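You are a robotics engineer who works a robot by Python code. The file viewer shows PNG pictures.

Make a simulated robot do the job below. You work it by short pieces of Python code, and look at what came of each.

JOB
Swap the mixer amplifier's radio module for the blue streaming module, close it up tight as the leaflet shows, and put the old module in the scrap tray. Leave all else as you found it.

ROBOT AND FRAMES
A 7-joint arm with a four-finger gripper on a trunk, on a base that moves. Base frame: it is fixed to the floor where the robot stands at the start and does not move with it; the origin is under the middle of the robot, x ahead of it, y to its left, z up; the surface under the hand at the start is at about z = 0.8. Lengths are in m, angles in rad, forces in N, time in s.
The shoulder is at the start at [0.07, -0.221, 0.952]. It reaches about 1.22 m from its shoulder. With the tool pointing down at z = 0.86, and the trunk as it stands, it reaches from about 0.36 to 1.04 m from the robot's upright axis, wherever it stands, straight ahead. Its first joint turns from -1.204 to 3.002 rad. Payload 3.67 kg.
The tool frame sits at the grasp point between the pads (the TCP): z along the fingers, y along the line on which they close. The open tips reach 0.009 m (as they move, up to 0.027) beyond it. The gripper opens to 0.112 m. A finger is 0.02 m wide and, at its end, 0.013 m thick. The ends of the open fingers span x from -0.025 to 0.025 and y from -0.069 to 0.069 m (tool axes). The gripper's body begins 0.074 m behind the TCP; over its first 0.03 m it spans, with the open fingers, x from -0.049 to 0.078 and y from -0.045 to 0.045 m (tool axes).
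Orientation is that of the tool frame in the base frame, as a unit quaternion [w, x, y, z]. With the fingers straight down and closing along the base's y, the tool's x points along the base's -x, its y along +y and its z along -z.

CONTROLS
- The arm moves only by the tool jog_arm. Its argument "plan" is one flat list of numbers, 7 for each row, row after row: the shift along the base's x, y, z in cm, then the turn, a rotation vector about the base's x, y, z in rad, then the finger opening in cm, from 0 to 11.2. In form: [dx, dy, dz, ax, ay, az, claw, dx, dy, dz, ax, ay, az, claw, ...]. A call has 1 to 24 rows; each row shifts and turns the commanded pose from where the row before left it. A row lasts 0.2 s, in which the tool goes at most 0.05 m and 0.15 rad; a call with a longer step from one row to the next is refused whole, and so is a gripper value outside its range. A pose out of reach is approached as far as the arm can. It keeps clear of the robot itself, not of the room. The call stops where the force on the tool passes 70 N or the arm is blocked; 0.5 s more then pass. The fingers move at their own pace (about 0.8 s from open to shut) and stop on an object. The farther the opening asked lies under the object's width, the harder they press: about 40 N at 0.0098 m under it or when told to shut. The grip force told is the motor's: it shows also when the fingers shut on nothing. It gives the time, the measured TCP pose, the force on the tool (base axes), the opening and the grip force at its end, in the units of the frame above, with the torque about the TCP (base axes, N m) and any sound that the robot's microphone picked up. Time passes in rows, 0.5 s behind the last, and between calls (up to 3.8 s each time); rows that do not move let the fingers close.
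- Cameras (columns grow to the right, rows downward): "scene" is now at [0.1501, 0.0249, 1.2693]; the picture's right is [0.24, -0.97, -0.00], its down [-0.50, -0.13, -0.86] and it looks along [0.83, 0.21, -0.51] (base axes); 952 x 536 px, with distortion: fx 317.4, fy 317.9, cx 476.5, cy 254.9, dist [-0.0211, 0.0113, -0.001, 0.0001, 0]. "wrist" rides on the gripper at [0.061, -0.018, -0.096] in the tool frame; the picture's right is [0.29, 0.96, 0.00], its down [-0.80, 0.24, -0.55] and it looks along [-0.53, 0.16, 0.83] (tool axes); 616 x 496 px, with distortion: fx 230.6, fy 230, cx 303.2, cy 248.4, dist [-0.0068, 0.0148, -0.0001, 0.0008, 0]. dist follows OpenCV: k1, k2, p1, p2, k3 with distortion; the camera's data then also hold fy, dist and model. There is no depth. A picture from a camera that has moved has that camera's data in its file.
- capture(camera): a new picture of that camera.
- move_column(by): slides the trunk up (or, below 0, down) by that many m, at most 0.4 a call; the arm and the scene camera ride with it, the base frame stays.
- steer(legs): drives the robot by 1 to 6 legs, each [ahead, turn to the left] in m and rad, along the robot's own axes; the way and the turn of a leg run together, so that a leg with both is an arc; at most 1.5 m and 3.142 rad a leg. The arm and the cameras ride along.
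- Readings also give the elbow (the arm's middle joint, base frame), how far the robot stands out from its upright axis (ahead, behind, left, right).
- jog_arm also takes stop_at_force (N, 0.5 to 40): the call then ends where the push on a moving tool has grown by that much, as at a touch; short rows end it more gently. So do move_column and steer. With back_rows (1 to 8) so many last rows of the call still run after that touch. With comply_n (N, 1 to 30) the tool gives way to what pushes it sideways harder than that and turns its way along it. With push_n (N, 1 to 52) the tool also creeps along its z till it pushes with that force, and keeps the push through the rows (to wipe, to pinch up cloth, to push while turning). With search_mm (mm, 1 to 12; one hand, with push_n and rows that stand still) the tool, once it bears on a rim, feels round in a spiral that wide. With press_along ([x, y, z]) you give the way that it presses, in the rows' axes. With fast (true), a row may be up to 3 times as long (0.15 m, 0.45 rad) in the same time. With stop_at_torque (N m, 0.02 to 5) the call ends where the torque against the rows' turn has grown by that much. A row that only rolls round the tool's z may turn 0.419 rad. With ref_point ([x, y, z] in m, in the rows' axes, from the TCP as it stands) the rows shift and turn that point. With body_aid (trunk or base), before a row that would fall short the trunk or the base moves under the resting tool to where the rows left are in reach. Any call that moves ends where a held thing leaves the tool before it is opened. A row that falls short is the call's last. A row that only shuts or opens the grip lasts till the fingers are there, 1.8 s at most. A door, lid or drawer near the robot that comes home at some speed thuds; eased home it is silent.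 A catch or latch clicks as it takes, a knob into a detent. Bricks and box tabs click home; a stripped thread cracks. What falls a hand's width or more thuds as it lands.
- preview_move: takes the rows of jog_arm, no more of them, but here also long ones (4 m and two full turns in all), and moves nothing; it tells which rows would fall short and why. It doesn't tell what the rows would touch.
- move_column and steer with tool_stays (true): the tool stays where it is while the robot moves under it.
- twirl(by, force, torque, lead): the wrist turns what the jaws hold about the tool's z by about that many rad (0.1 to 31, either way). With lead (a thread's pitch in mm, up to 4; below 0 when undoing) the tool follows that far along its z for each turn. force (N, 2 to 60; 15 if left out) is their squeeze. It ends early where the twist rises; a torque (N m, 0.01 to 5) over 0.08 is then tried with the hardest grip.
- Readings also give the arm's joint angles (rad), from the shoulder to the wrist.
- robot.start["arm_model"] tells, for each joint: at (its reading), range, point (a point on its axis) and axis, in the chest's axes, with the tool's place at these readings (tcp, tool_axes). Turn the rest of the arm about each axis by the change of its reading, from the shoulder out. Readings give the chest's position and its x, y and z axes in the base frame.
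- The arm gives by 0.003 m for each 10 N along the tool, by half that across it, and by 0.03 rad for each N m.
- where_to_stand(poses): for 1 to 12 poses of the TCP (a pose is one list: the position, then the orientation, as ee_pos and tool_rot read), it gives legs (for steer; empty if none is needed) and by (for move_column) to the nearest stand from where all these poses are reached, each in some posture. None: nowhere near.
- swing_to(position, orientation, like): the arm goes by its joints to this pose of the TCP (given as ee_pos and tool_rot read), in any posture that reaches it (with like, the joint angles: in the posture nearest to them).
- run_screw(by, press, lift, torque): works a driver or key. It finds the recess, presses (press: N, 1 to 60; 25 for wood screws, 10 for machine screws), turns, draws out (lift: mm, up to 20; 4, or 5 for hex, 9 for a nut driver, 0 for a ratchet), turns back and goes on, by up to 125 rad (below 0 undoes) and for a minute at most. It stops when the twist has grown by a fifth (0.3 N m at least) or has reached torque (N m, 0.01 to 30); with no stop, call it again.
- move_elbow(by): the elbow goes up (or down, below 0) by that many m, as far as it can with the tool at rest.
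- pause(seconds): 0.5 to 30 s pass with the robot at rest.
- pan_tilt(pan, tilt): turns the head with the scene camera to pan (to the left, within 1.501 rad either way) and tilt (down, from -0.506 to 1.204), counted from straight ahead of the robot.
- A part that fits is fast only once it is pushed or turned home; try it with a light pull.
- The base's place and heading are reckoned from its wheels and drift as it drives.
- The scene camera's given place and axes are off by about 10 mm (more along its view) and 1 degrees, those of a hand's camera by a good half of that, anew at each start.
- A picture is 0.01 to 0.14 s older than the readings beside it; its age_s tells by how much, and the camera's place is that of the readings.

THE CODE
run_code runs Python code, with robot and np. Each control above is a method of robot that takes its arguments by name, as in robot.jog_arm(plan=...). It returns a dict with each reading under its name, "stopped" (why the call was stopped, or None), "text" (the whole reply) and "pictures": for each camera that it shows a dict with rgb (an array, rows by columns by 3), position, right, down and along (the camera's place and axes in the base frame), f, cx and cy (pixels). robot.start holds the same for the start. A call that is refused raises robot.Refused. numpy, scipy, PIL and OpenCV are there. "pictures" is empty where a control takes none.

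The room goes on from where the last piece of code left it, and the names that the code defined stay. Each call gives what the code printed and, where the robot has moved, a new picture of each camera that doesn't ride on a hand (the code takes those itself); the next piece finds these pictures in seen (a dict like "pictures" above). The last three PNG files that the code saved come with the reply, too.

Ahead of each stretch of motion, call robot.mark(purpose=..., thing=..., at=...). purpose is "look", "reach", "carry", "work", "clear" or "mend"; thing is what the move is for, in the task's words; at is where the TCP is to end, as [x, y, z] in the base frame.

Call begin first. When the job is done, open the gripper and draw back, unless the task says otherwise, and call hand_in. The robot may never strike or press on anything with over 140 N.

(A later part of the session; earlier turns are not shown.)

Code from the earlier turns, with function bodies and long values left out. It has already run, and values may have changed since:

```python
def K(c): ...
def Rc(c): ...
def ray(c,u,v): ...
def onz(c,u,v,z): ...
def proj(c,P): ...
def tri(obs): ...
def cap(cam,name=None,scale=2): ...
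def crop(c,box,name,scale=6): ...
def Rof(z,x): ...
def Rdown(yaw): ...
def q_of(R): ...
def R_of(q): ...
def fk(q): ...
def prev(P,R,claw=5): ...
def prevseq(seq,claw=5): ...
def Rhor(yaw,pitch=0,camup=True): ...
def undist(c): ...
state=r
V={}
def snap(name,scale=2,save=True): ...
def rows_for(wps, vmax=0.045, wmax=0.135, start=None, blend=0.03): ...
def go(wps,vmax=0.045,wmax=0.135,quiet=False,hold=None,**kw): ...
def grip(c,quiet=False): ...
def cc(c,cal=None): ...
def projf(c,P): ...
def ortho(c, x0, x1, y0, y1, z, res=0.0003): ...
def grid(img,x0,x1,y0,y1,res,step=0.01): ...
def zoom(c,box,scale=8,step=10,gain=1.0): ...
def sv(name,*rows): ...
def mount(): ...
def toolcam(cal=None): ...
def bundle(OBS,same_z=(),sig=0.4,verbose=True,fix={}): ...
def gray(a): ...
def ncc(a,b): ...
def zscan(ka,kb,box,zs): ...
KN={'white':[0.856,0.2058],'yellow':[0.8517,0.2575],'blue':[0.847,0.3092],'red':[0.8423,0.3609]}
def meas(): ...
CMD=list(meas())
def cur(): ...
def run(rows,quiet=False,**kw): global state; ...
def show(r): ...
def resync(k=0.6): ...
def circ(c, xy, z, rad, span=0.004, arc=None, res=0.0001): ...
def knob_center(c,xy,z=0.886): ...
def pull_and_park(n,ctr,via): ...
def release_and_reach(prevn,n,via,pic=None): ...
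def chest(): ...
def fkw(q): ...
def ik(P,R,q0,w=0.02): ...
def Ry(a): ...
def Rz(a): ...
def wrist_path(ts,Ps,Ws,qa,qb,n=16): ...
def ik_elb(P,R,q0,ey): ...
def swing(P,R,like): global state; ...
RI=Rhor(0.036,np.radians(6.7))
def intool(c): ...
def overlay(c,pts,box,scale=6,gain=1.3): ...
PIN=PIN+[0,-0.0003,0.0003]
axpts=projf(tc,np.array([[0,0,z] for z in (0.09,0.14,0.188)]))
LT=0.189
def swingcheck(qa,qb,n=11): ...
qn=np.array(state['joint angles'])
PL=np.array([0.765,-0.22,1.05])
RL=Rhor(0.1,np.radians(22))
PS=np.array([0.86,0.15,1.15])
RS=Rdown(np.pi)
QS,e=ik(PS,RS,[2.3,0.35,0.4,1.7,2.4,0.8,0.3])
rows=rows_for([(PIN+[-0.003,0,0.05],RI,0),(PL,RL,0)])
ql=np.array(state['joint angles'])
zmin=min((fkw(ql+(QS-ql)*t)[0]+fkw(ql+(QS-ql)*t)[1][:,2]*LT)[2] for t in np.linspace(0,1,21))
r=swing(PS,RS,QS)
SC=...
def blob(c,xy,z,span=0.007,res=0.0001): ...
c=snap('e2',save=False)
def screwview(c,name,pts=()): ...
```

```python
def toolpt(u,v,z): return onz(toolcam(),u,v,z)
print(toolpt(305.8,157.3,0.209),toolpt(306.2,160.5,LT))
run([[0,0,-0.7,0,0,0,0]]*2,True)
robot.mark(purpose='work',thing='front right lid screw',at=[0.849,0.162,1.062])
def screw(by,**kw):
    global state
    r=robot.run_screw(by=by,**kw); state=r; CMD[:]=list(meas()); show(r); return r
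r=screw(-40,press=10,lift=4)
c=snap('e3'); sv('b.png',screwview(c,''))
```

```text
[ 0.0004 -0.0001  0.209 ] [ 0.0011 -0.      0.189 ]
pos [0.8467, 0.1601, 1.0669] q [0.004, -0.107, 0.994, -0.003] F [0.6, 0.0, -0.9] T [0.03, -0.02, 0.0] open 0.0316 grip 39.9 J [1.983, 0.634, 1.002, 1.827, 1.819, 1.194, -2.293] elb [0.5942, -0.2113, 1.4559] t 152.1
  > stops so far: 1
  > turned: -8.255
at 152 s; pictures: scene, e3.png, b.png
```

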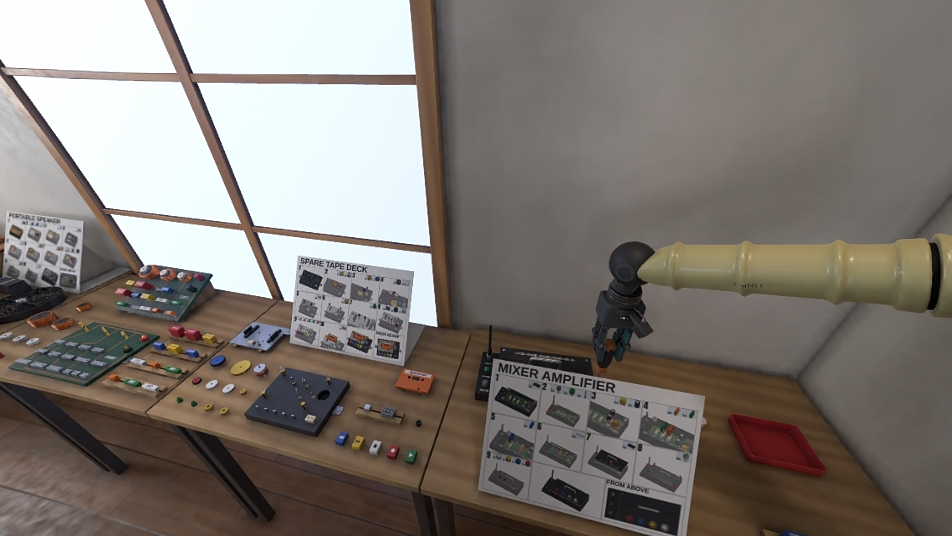

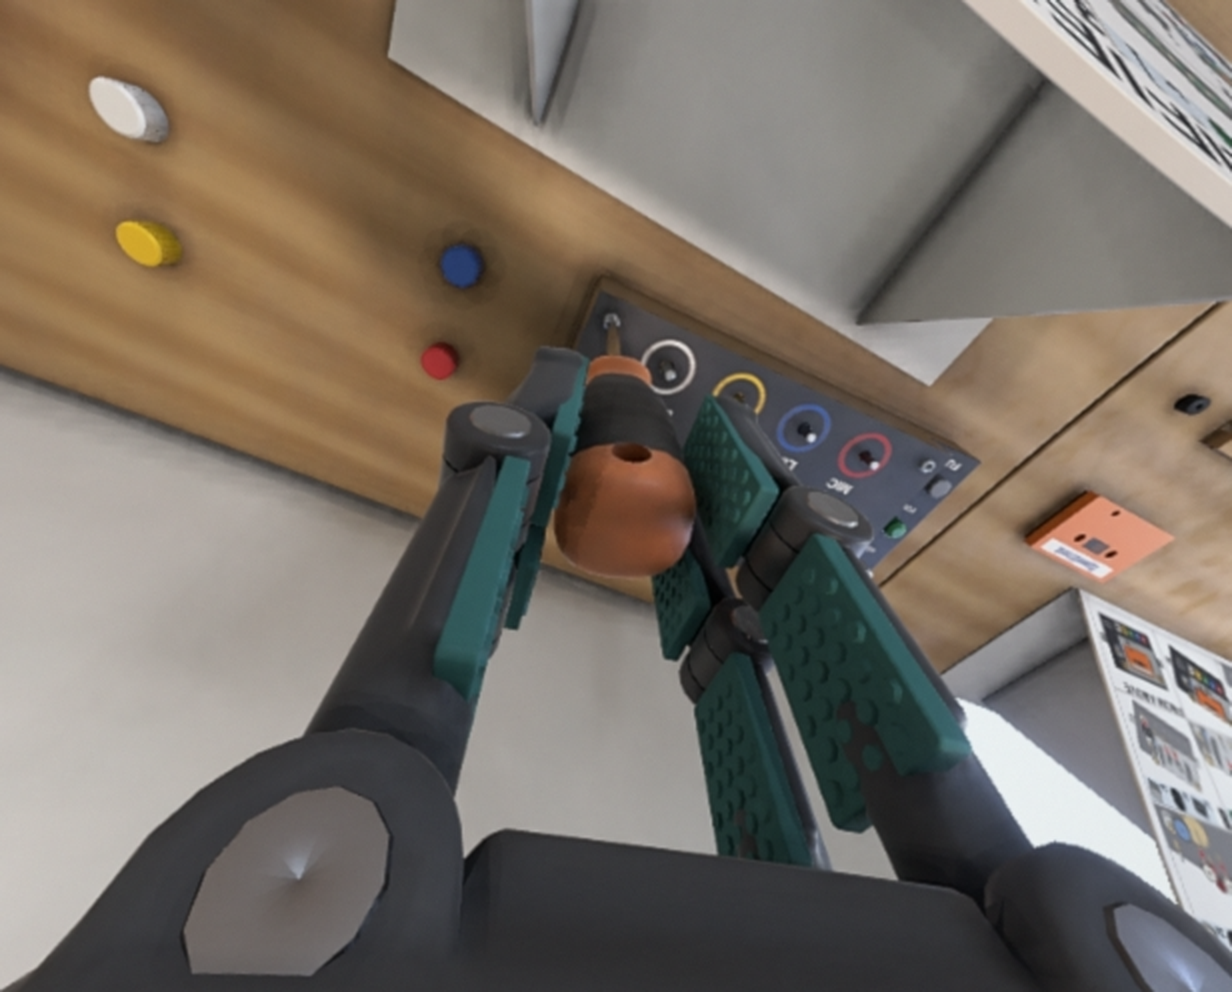

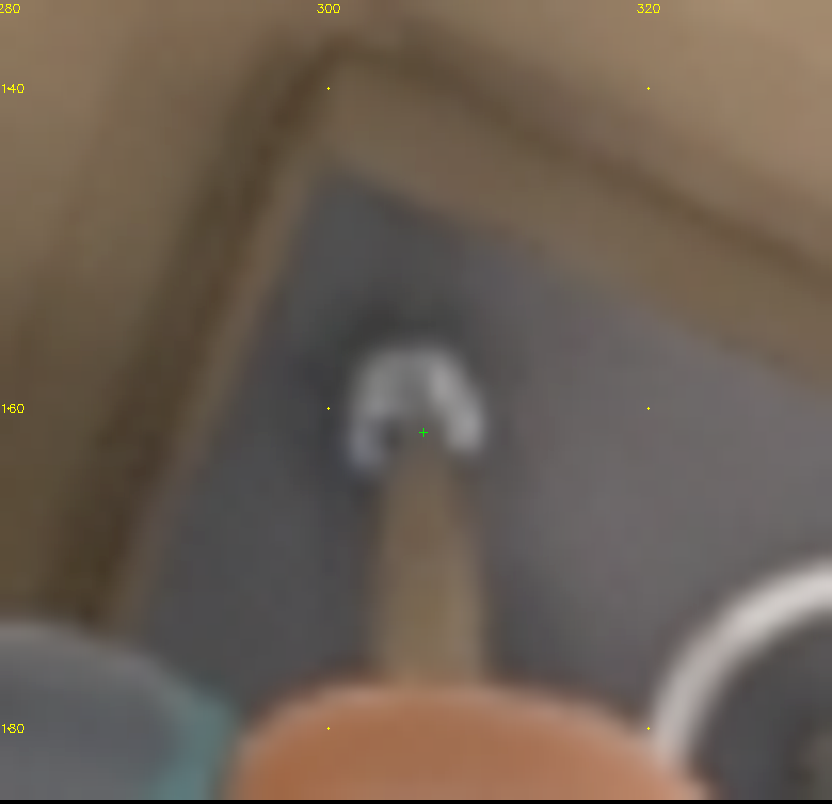

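```python
import time
print(state['text'])
t0=time.time()
r=screw(-40,press=10,lift=4); print('wall',time.time()-t0)
c=snap('e4',save=False); sv('b.png',screwview(c,''))
print(r['text'])
```

```text
clock: 152.1
ee_pos: [0.8467, 0.1601, 1.0669]
tool_rot: [0.004, -0.107, 0.994, -0.003]
wrist_force: [0.6, 0.0, -0.9]
torque: [0.03, -0.02, 0.0]
opening: 0.0316
grasp_force: 39.9
joint angles: [1.983, 0.634, 1.002, 1.827, 1.819, 1.194, -2.293]
elbow: [0.5942, -0.2113, 1.4559]
trunk travel left (down, up): [-0.748, 0.092]
robot x, y, heading: [0.1104, 0.2868, 0.004]
stands out: [0.795, 0.28, 0.3, 0.6]
chest position: [0.1095, 0.2868, 1.2984]
chest axes: [[0.9999, 0.0105, -0.0004], [-0.0105, 0.9999, 0.0004], [0.0004, -0.0004, 1.0]]
head pan, tilt: [0.246, 0.541]
stops so far: 1
turned: -8.255
pos [0.849, 0.1574, 1.0689] q [-0.013, -0.14, 0.99, 0.009] F [0.7, -0.1, 0.4] T [-0.05, -0.03, 0.0] open 0.0316 grip 39.1 J [1.946, 0.654, 1.052, 1.803, 1.841, 1.237, -2.395] elb [0.5924, -0.2222, 1.4398] t 203.7
  > stops so far: 1
  > turned: -19.862
wall 122.46185255050659
clock: 203.7
ee_pos: [0.849, 0.1574, 1.0689]
tool_rot: [-0.013, -0.14, 0.99, 0.009]
wrist_force: [0.7, -0.1, 0.4]
torque: [-0.05, -0.03, 0.0]
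opening: 0.0316
grasp_force: 39.1
joint angles: [1.946, 0.654, 1.052, 1.803, 1.841, 1.237, -2.395]
elbow: [0.5924, -0.2222, 1.4398]
trunk travel left (down, up): [-0.747, 0.093]
robot x, y, heading: [0.1104, 0.2868, 0.004]
stands out: [0.806, 0.28, 0.3, 0.608]
chest position: [0.1096, 0.2854, 1.2974]
chest axes: [[0.9999, 0.0105, -0.0002], [-0.0105, 0.9999, 0.0005], [0.0002, -0.0005, 1.0]]
head pan, tilt: [0.246, 0.541]
stops so far: 1
turned: -19.862
at 204 s; pictures: scene, b.png
```

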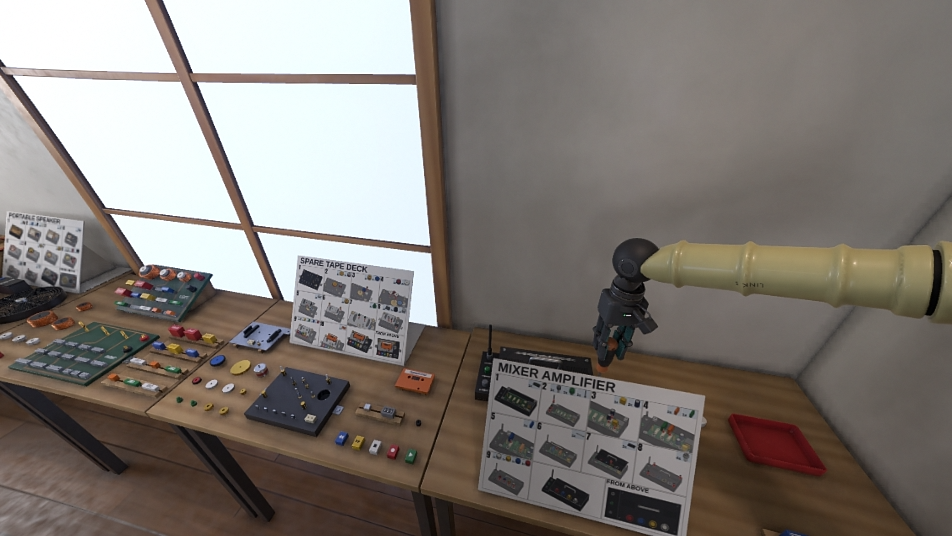

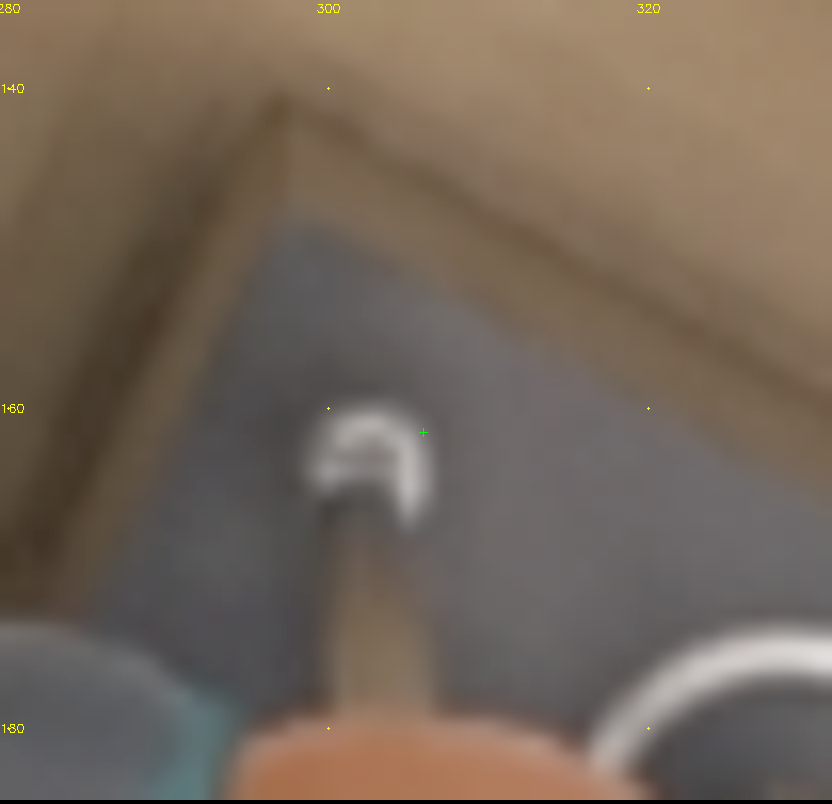

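```python
sv('a.png',[overlay(V[k],axpts,(255,145,365,300),6) for k in ('e2','e4')])
p,R=meas(); tp=toolpt(302.4,165.2,LT); print(tp,'tool z',R[:,2],'tip world',p+R@tp,'driver dir',R@(tp-[0,0,0.008])/0.181)
print(circ(V['e4'],SC['FR'],0.8745,0.004),circ(V['e4'],KN['white'],0.869,0.017),circ(V['e3'],SC['FR'],0.8725,0.004),circ(V['e3'],KN['white'],0.869,0.017))
```

```text
[-0.0051 -0.0027  0.189 ] tool z [-0.0283  0.0142 -0.9995] tip world [0.8493 0.1589 0.8798] driver dir [ 0.0029  0.0075 -1.0005]
[0.8482 0.1607] [0.8566 0.2048] [0.8478 0.1603] [0.8566 0.2048]
at 204 s; pictures: a.png
```

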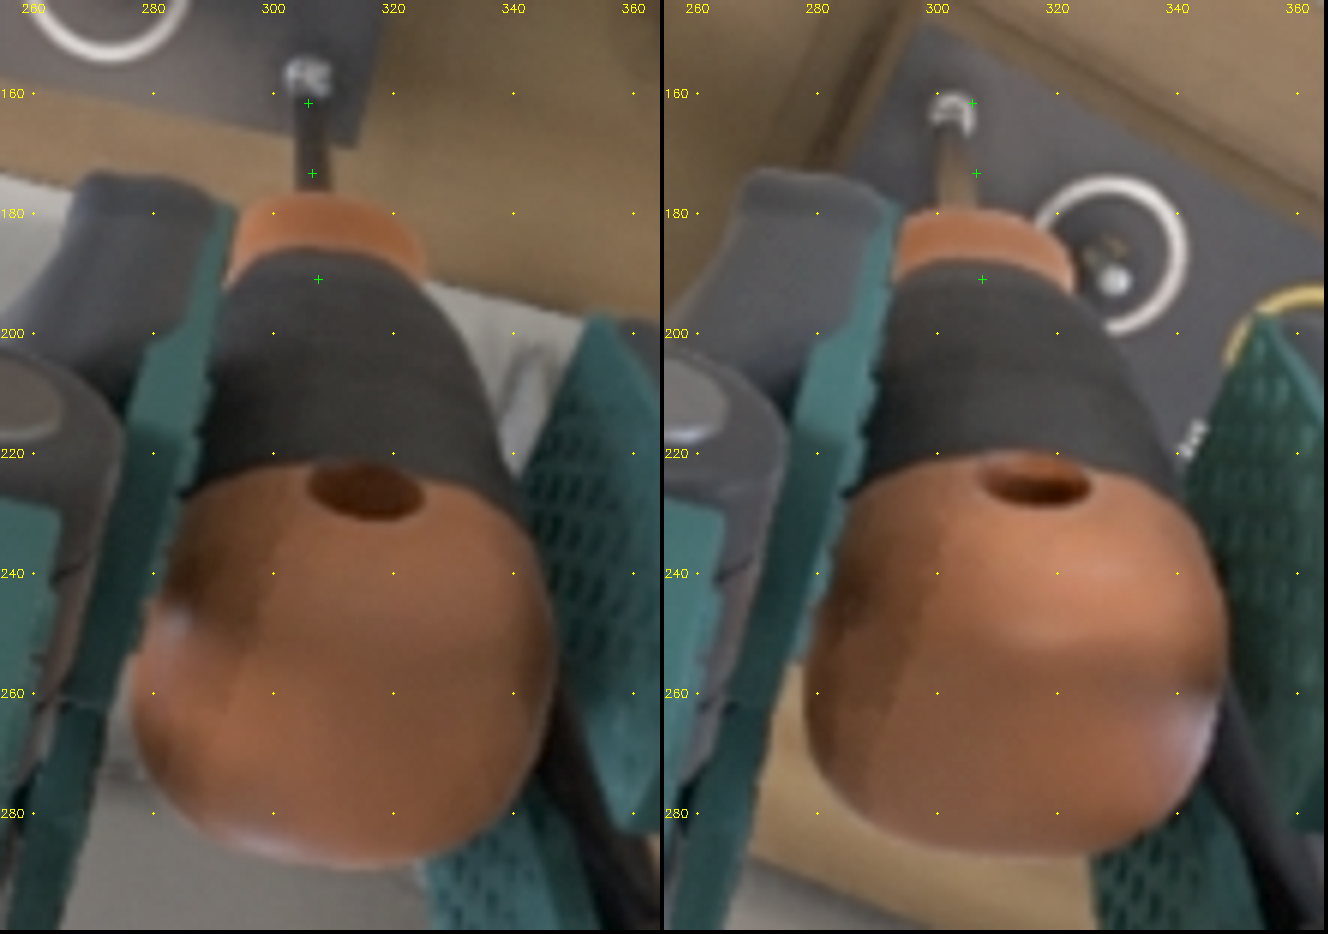

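```python
r=screw(-20,press=10,lift=4)
c=snap('e5',save=False); sv('a.png',[overlay(V[k],axpts,(255,145,365,300),6) for k in ('e4','e5')]); sv('b.png',screwview(c,''))
print(meas()[1][:,2])
```

```text
pos [0.8474, 0.1605, 1.0652] q [-0.015, -0.034, 0.999, 0.009] F [0.3, -0.6, -1.8] T [0.04, 0.0, 0.04] open 0.0316 grip 40.0 J [1.946, 0.653, 1.047, 1.808, 1.841, 1.23, -2.175] elb [0.5941, -0.2189, 1.4358] t 257.7
  > stops so far: 1
  > turned: -19.984
[-0.0306  0.017  -0.9994]
at 258 s; pictures: scene, a.png, b.png
```

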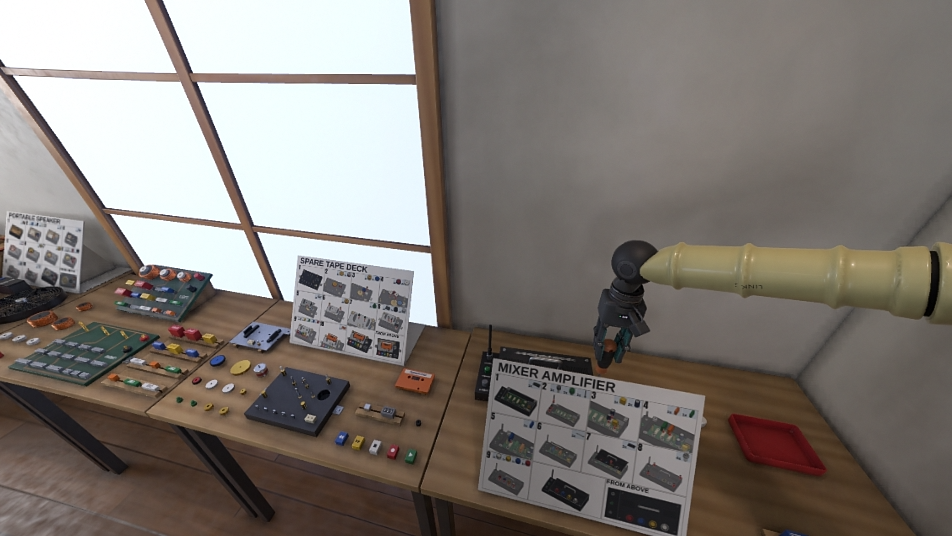

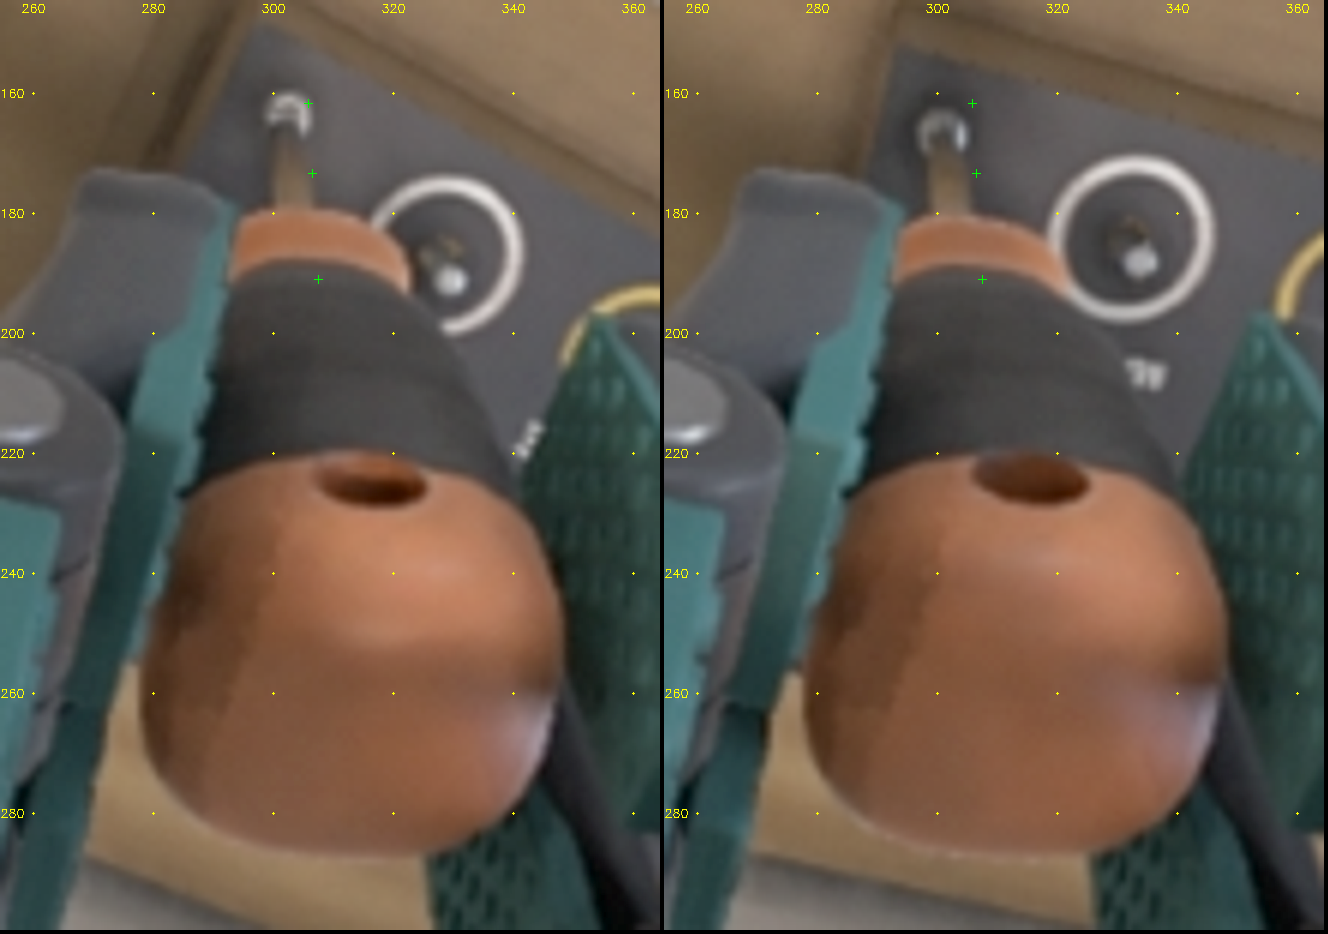

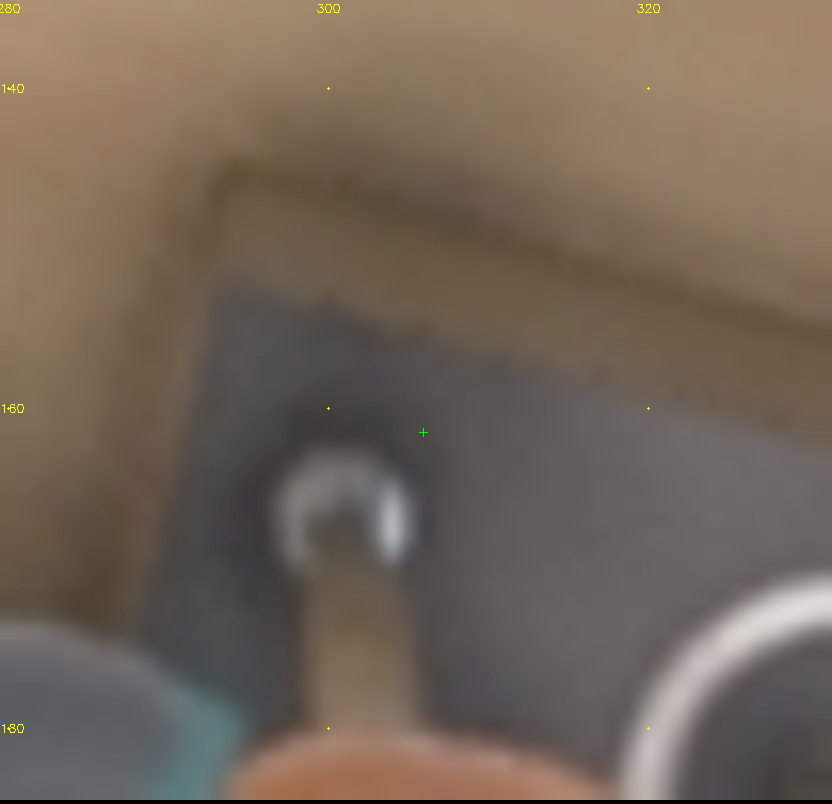

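```python
TIP=toolpt(301.0,167.3,LT); print(TIP)
SC={'FR':np.array([0.8482,0.1608]),'BR':np.array([0.9706,0.1722]),'BL':np.array([0.9503,0.4143]),'FL':np.array([0.8265,0.4023])}
def tcp_for(tipw,R): return np.array(tipw,float)-R@TIP
for yaw in np.arange(0,6.3,0.5):
    R=Rdown(yaw);P=tcp_for(list(SC['BR'])+[0.895],R); print(round(yaw,1),projf(toolcam(),R.T@(np.r_[SC['FR'],0.873]-P)).round(0),end='; ')
print(state['text'].split('\n')[7:10])
```

```text
[-0.0078 -0.0036  0.189 ]
0.0 [326.  30.]; 0.5 [379.  66.]; 1.0 [402. 121.]; 1.5 [397. 175.]; 2.0 [372. 216.]; 2.5 [337. 239.]; 3.0 [297. 246.]; 3.5 [258. 236.]; 4.0 [224. 208.]; 4.5 [202. 165.]; 5.0 [202. 109.]; 5.5 [232.  55.]; 6.0 [289.  27.]; ['joint angles: [1.946, 0.653, 1.047, 1.808, 1.841, 1.23, -2.175]', 'elbow: [0.5941, -0.2189, 1.4358]', 'trunk travel left (down, up): [-0.746, 0.094]']
at 258 s; pictures: none, as the robot has not moved
```

```python
robot.mark(purpose='carry',thing='screwdriver to the back right screw',at=list(SC['BR'])+[1.067])
p,R0=cur(); R1=Rdown(-1.8)
go([(p+[0,0,0.022],R0,0),(tcp_for(list(SC['BR'])+[0.8915],R1),R1,0)]); resync()
c=snap('e6'); sv('b.png',screwview(c,'',[list(SC['BR'])+[0.8715]]))
u,v=projf(cc(c),np.r_[SC['FR'],0.8715]).astype(int)
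sv('a.png',overlay(c,[projf(cc(c),np.r_[SC['FR'],z]) for z in (0.869,0.872,0.875,0.878)],(u-25,v-25,u+35,v+25),16))
print(circ(c,KN['white'],0.869,0.017))
```

```text
pos [0.9747, 0.179, 1.0813] q [-0.001, 0.783, 0.622, 0.004] F [0.2, -0.3, -0.7] T [-0.05, -0.03, -0.01] open 0.0316 grip 40.0 J [1.984, 0.435, 0.904, 1.443, 2.039, 1.169, -0.546] elb [0.6356, -0.1208, 1.4749] t 261.4
  > stops so far: 1
[0.8578 0.2046]
at 261 s; pictures: scene, e6.png, b.png, a.png
```

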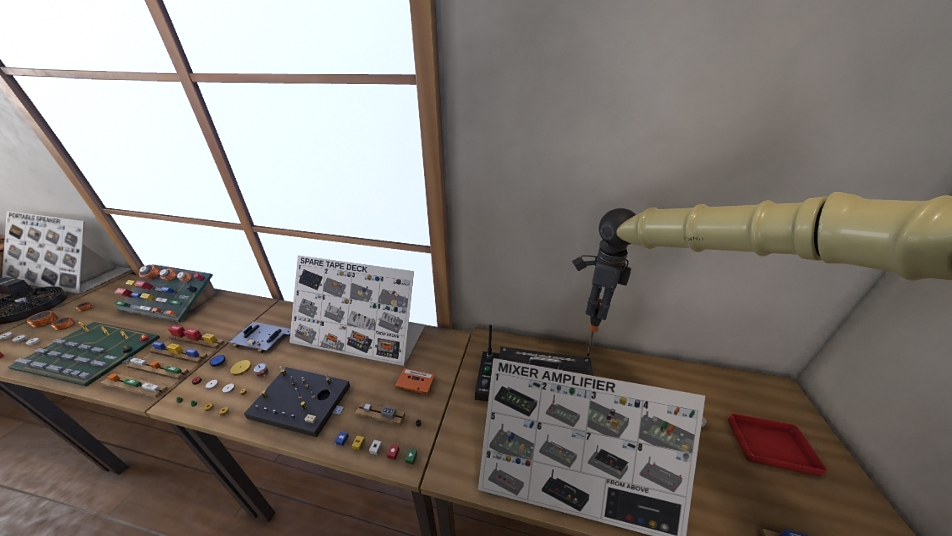

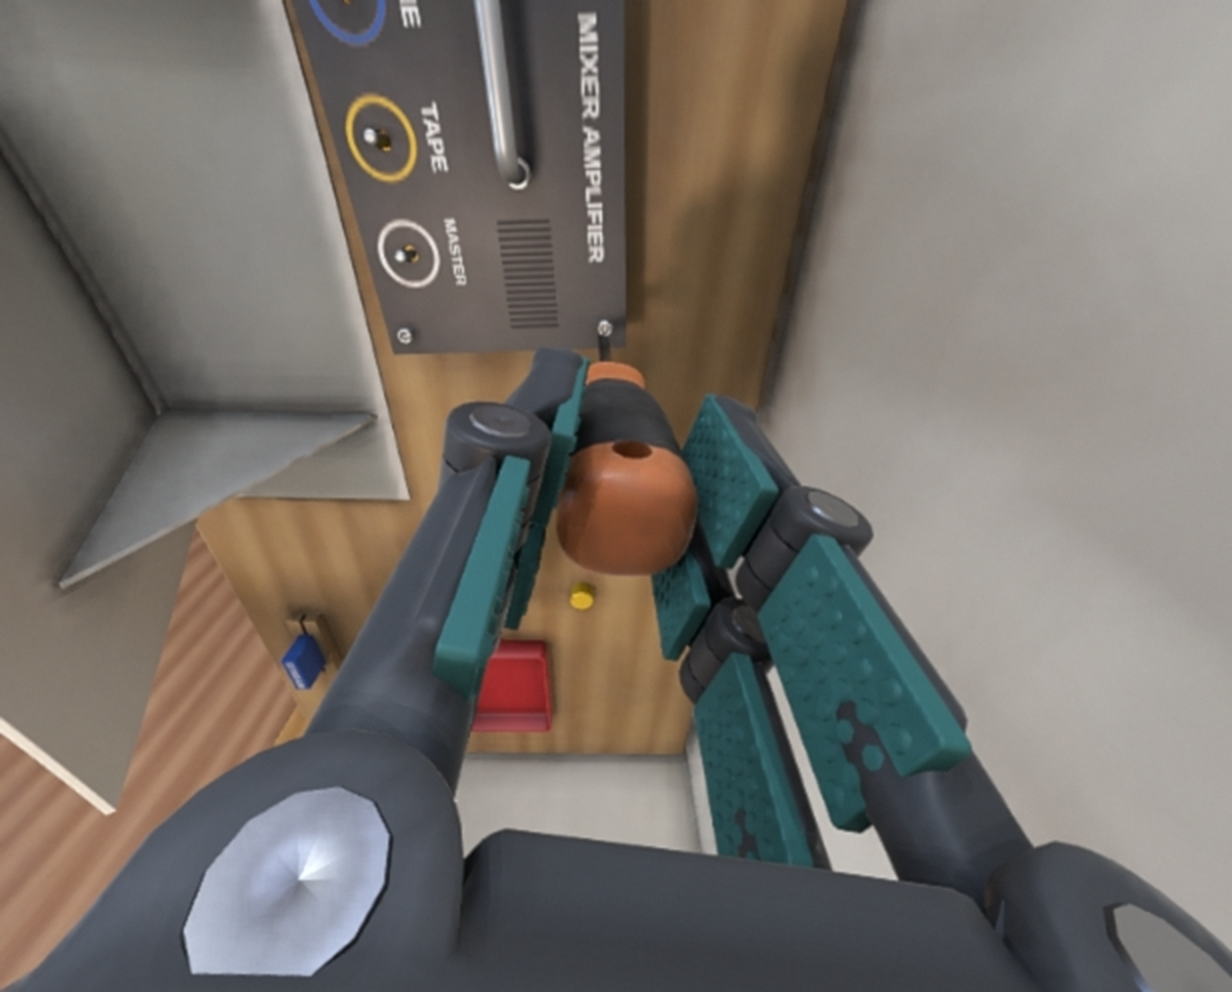

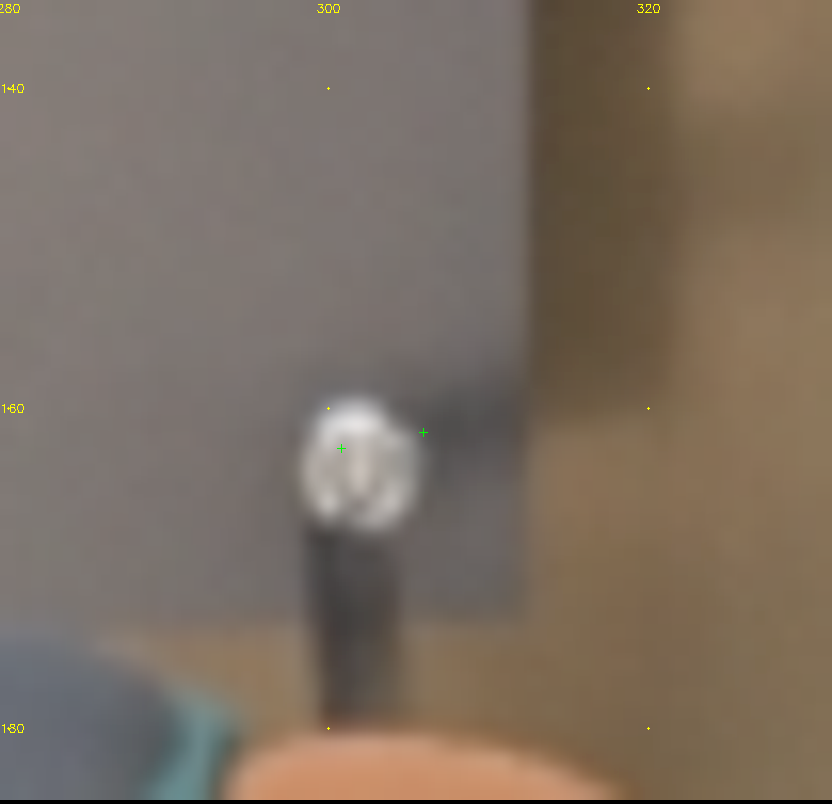

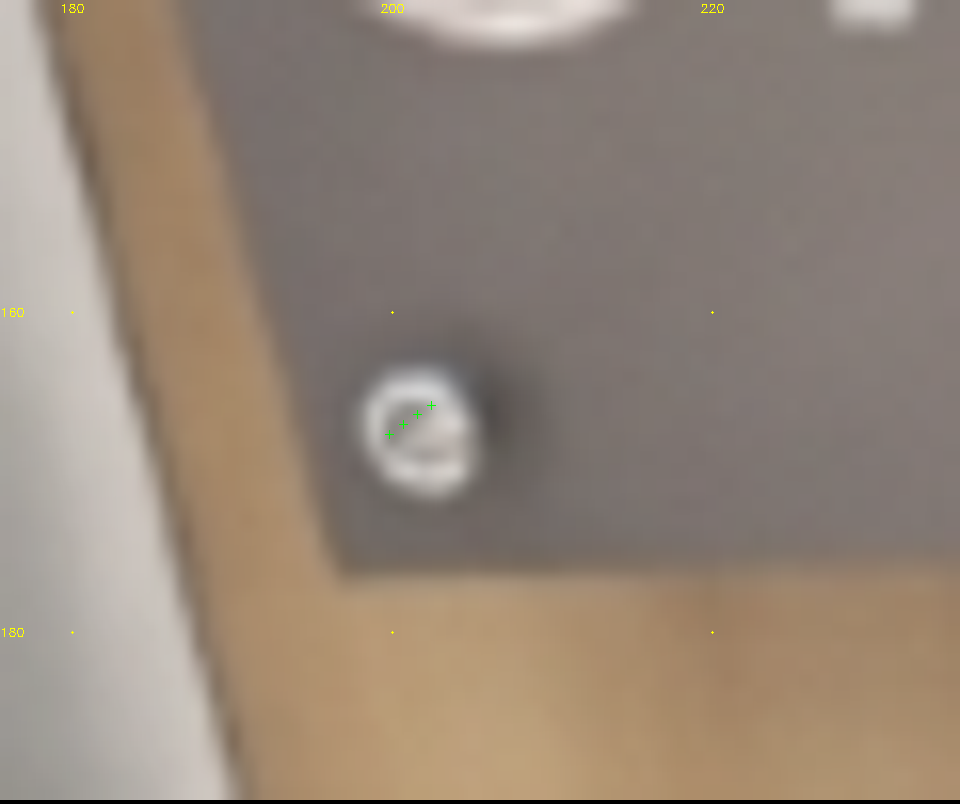

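```python
TIP=toolpt(301.2,167.5,LT); p,R=meas()
sp=toolpt(301.9,163.5,p[2]-0.8715); d=R@(sp-TIP); print(sp,TIP,d)
robot.mark(purpose='work',thing='back right lid screw',at=list(p[:2])+[1.06])
run([[d[0]*100,d[1]*100,-0.8,0,0,0,0],[0,0,-0.6,0,0,0,0]],True)
c=snap('e7',save=False)
r=run([[0,0,-0.1,0,0,0,0]]*14,stop_at_force=6)
print(CMD[0])
c=snap('e8',save=False); sv('b.png',[screwview(V['e7'],''),screwview(c,'')])
```

```text
[-0.0081 -0.0025  0.2098] [-0.008  -0.0033  0.189 ] [ 0.0009 -0.0002 -0.0208]
pos [0.9779, 0.1767, 1.0614] q [-0.001, 0.783, 0.622, 0.001] F [0.8, 0.1, 0.3] T [-0.09, -0.09, 0.02] open 0.0316 grip 40.4 J [1.958, 0.428, 0.899, 1.429, 2.032, 1.157, -0.55] elb [0.6441, -0.1181, 1.4637] t 264.5
  > stops so far: 1
  > stopped in row 10: the force on the tool changed by as much as was asked; the commanded pose now lies on the row's line, as far along as the tool got
[0.9761 0.1788 1.0614]
at 265 s; pictures: scene, b.png
```

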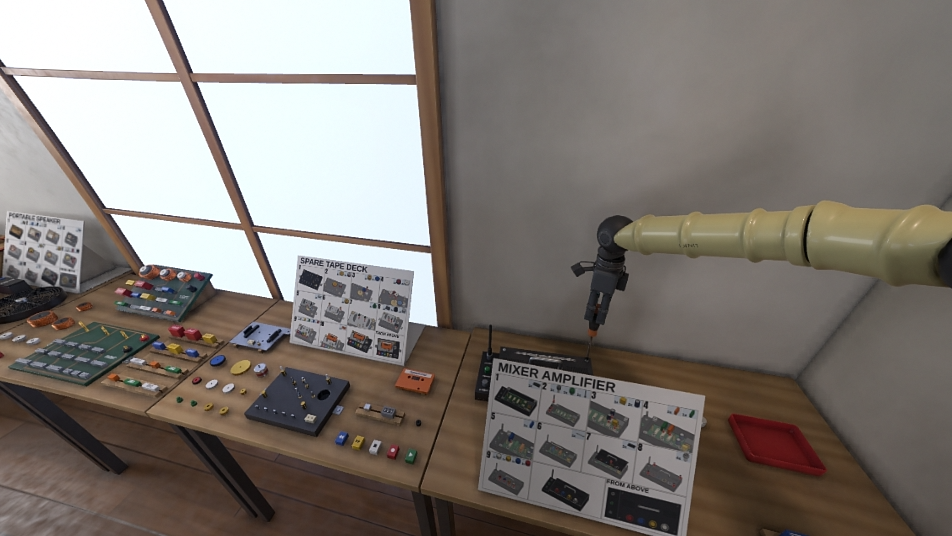

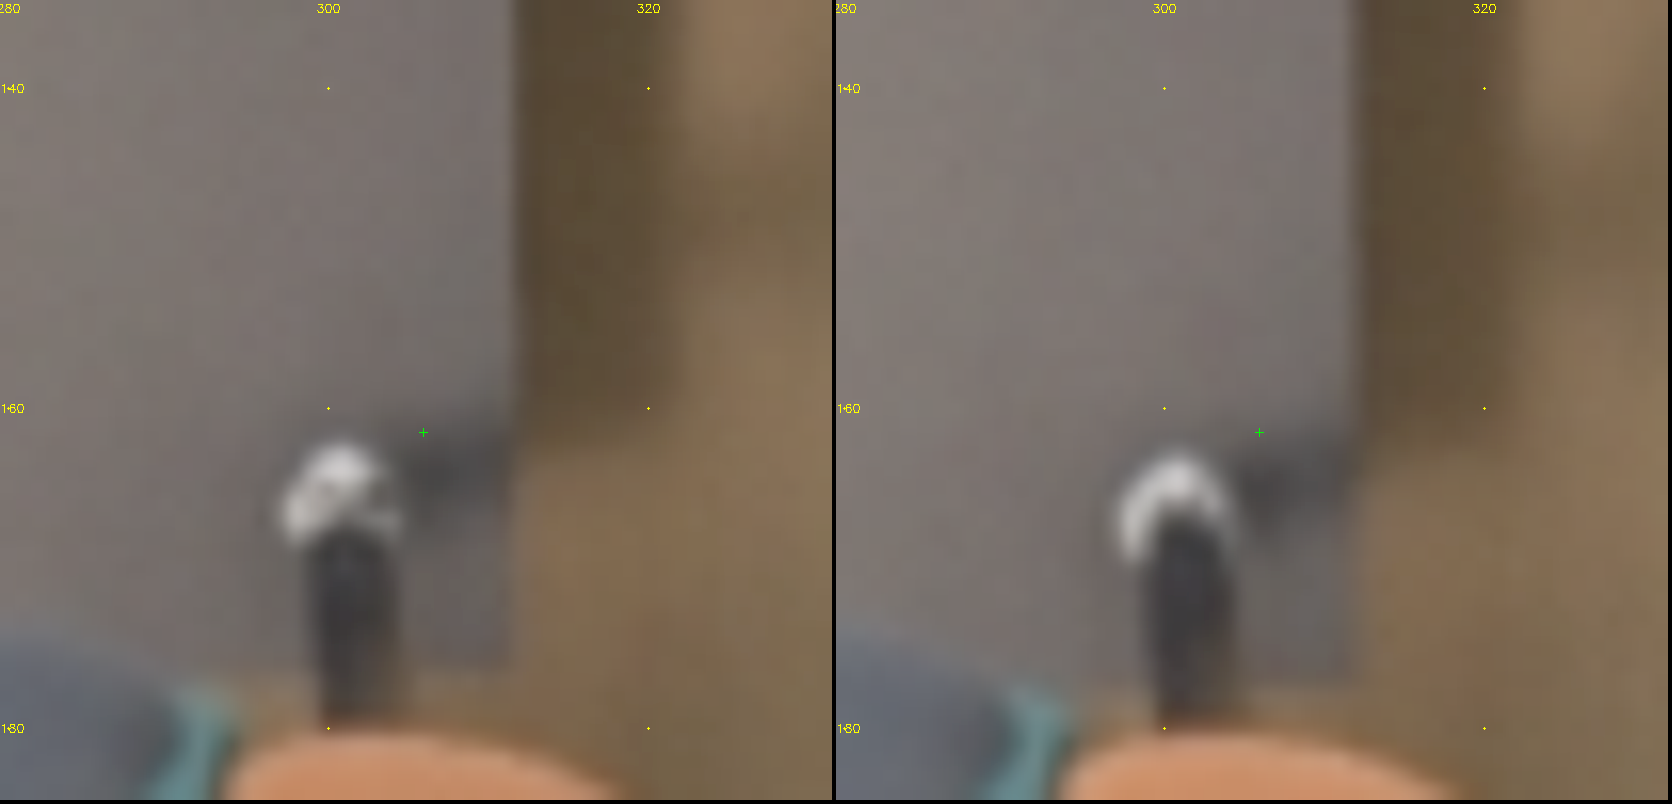

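```python
p,R=meas(); tp=toolpt(300.8,166.6,LT); d=R@np.r_[tp[:2],0]; print(tp,d)
run([[0,0,-0.18,0,0,0,0],[0]*7,[0]*7])
r=run([[0]*6+[2.85]]+[[d[0]*100/4,d[1]*100/4,0,0,0,0,2.85]]*4+[[0]*6+[2.85]]*2)
c=snap('e9',save=False); sv('a.png',[overlay(V[k],axpts,(255,145,365,300),6) for k in ('e8','e9')]); sv('b.png',screwview(c,''))
```

```text
[-0.0071 -0.0041  0.189 ] [-0.0056 -0.006  -0.    ]
pos [0.9775, 0.1783, 1.0623] q [-0.001, 0.783, 0.622, -0.001] F [0.5, -1.0, 3.0] T [-0.05, -0.05, 0.01] open 0.0316 grip 39.7 J [1.958, 0.424, 0.899, 1.429, 2.03, 1.159, -0.548] elb [0.6434, -0.1153, 1.4625] t 265.2
  > mean force: [0.34, -0.71, 2.44]
  > stops so far: 1
pos [0.9715, 0.1719, 1.0617] q [0.003, 0.782, 0.623, 0.002] F [0.1, 0.0, 5.4] T [-0.04, -0.15, 0.02] open 0.0316 grip 9.9 J [1.969, 0.44, 0.892, 1.456, 2.018, 1.148, -0.536] elb [0.6383, -0.1275, 1.4629] t 266.9
  > mean force: [0.68, -0.15, 5.3]
  > stops so far: 1
at 267 s; pictures: scene, a.png, b.png
```

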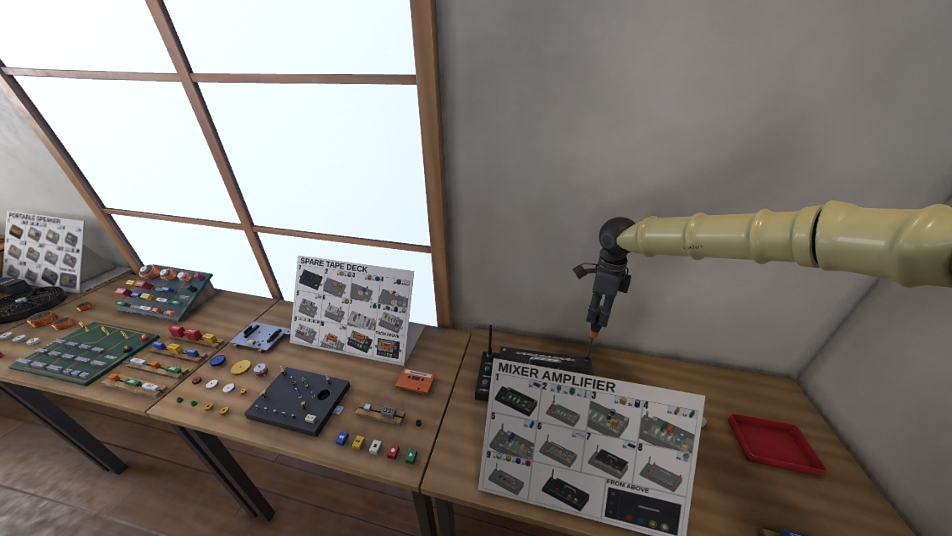

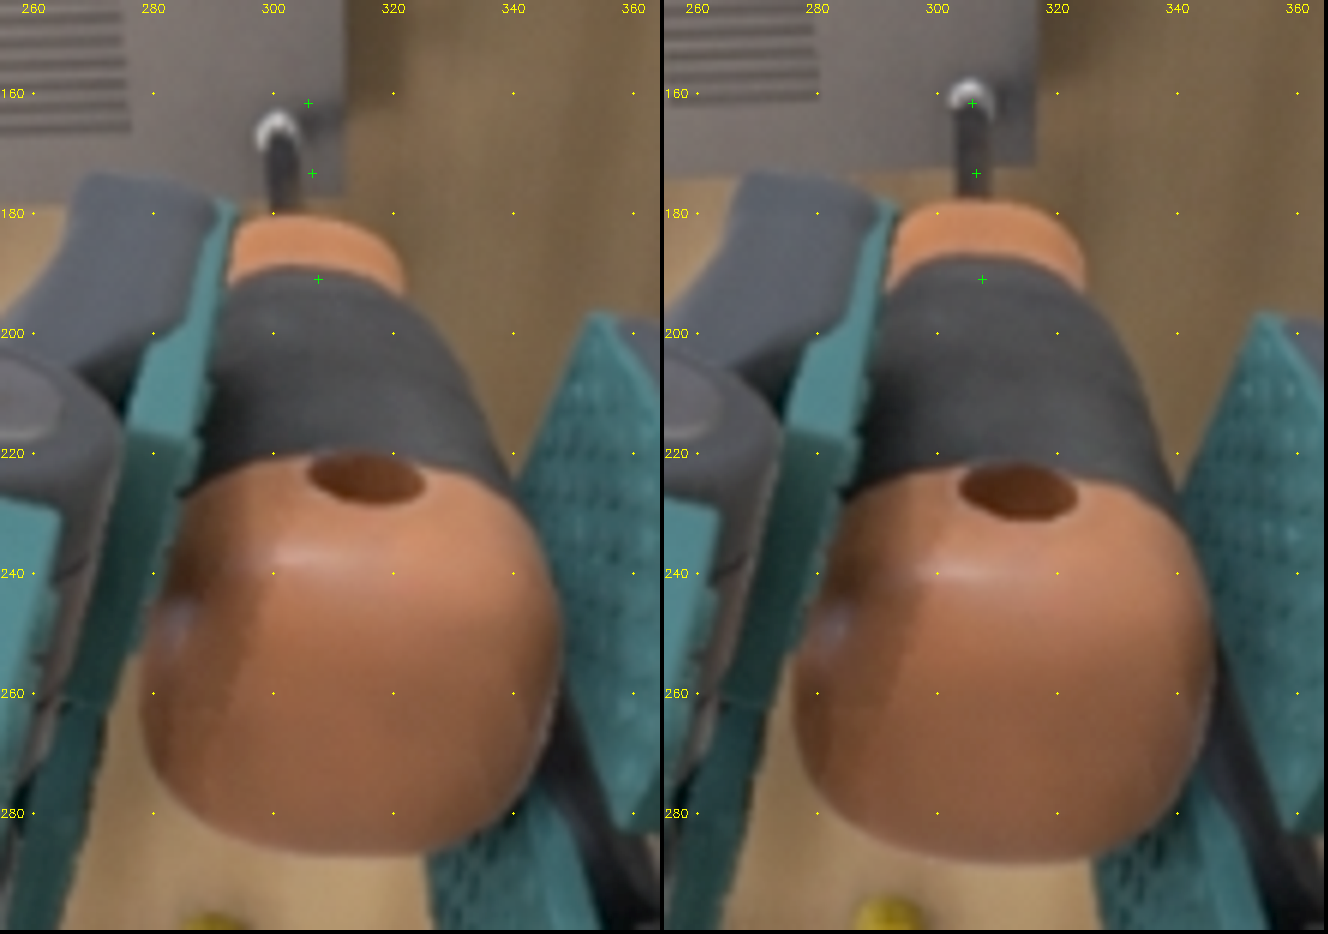

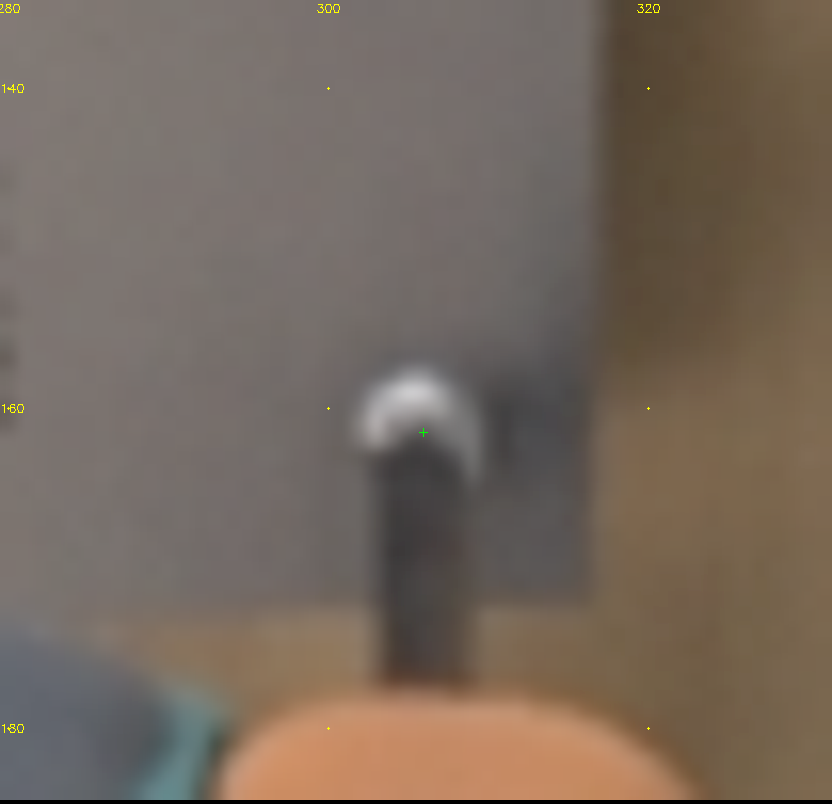

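```python
grip(0,True)
r=run([[0,0,0,0,0,0,0]]*2+[[0,0,0,0,0,0.15,0]]*7,push_n=10)
c=snap('e10',save=False)
r=run([[0,0,0,0,0,0.2,0]]*5+[[0]*7]*2,push_n=10)
c=snap('e11',save=False); sv('b.png',[screwview(V['e10'],''),screwview(c,'')])
```

```text
pos [0.9707, 0.1714, 1.061] q [0.004, 0.368, 0.93, 0.0] F [0.2, -0.6, 9.0] T [-0.07, -0.07, 0.0] open 0.0316 grip 37.1 J [1.899, 0.483, 1.014, 1.457, 1.918, 1.223, -1.545] elb [0.6373, -0.1447, 1.4282] t 269.9
  > stops so far: 1
pos [0.9708, 0.1727, 1.0623] q [0.002, -0.125, 0.992, -0.005] F [0.1, -1.4, 8.3] T [-0.17, -0.06, 0.0] open 0.0316 grip 37.4 J [1.845, 0.506, 1.107, 1.452, 1.85, 1.288, -2.532] elb [0.6413, -0.1544, 1.4108] t 271.8
  > mean force: [0.27, -1.06, 9.38]
  > stops so far: 1
at 272 s; pictures: scene, b.png
```

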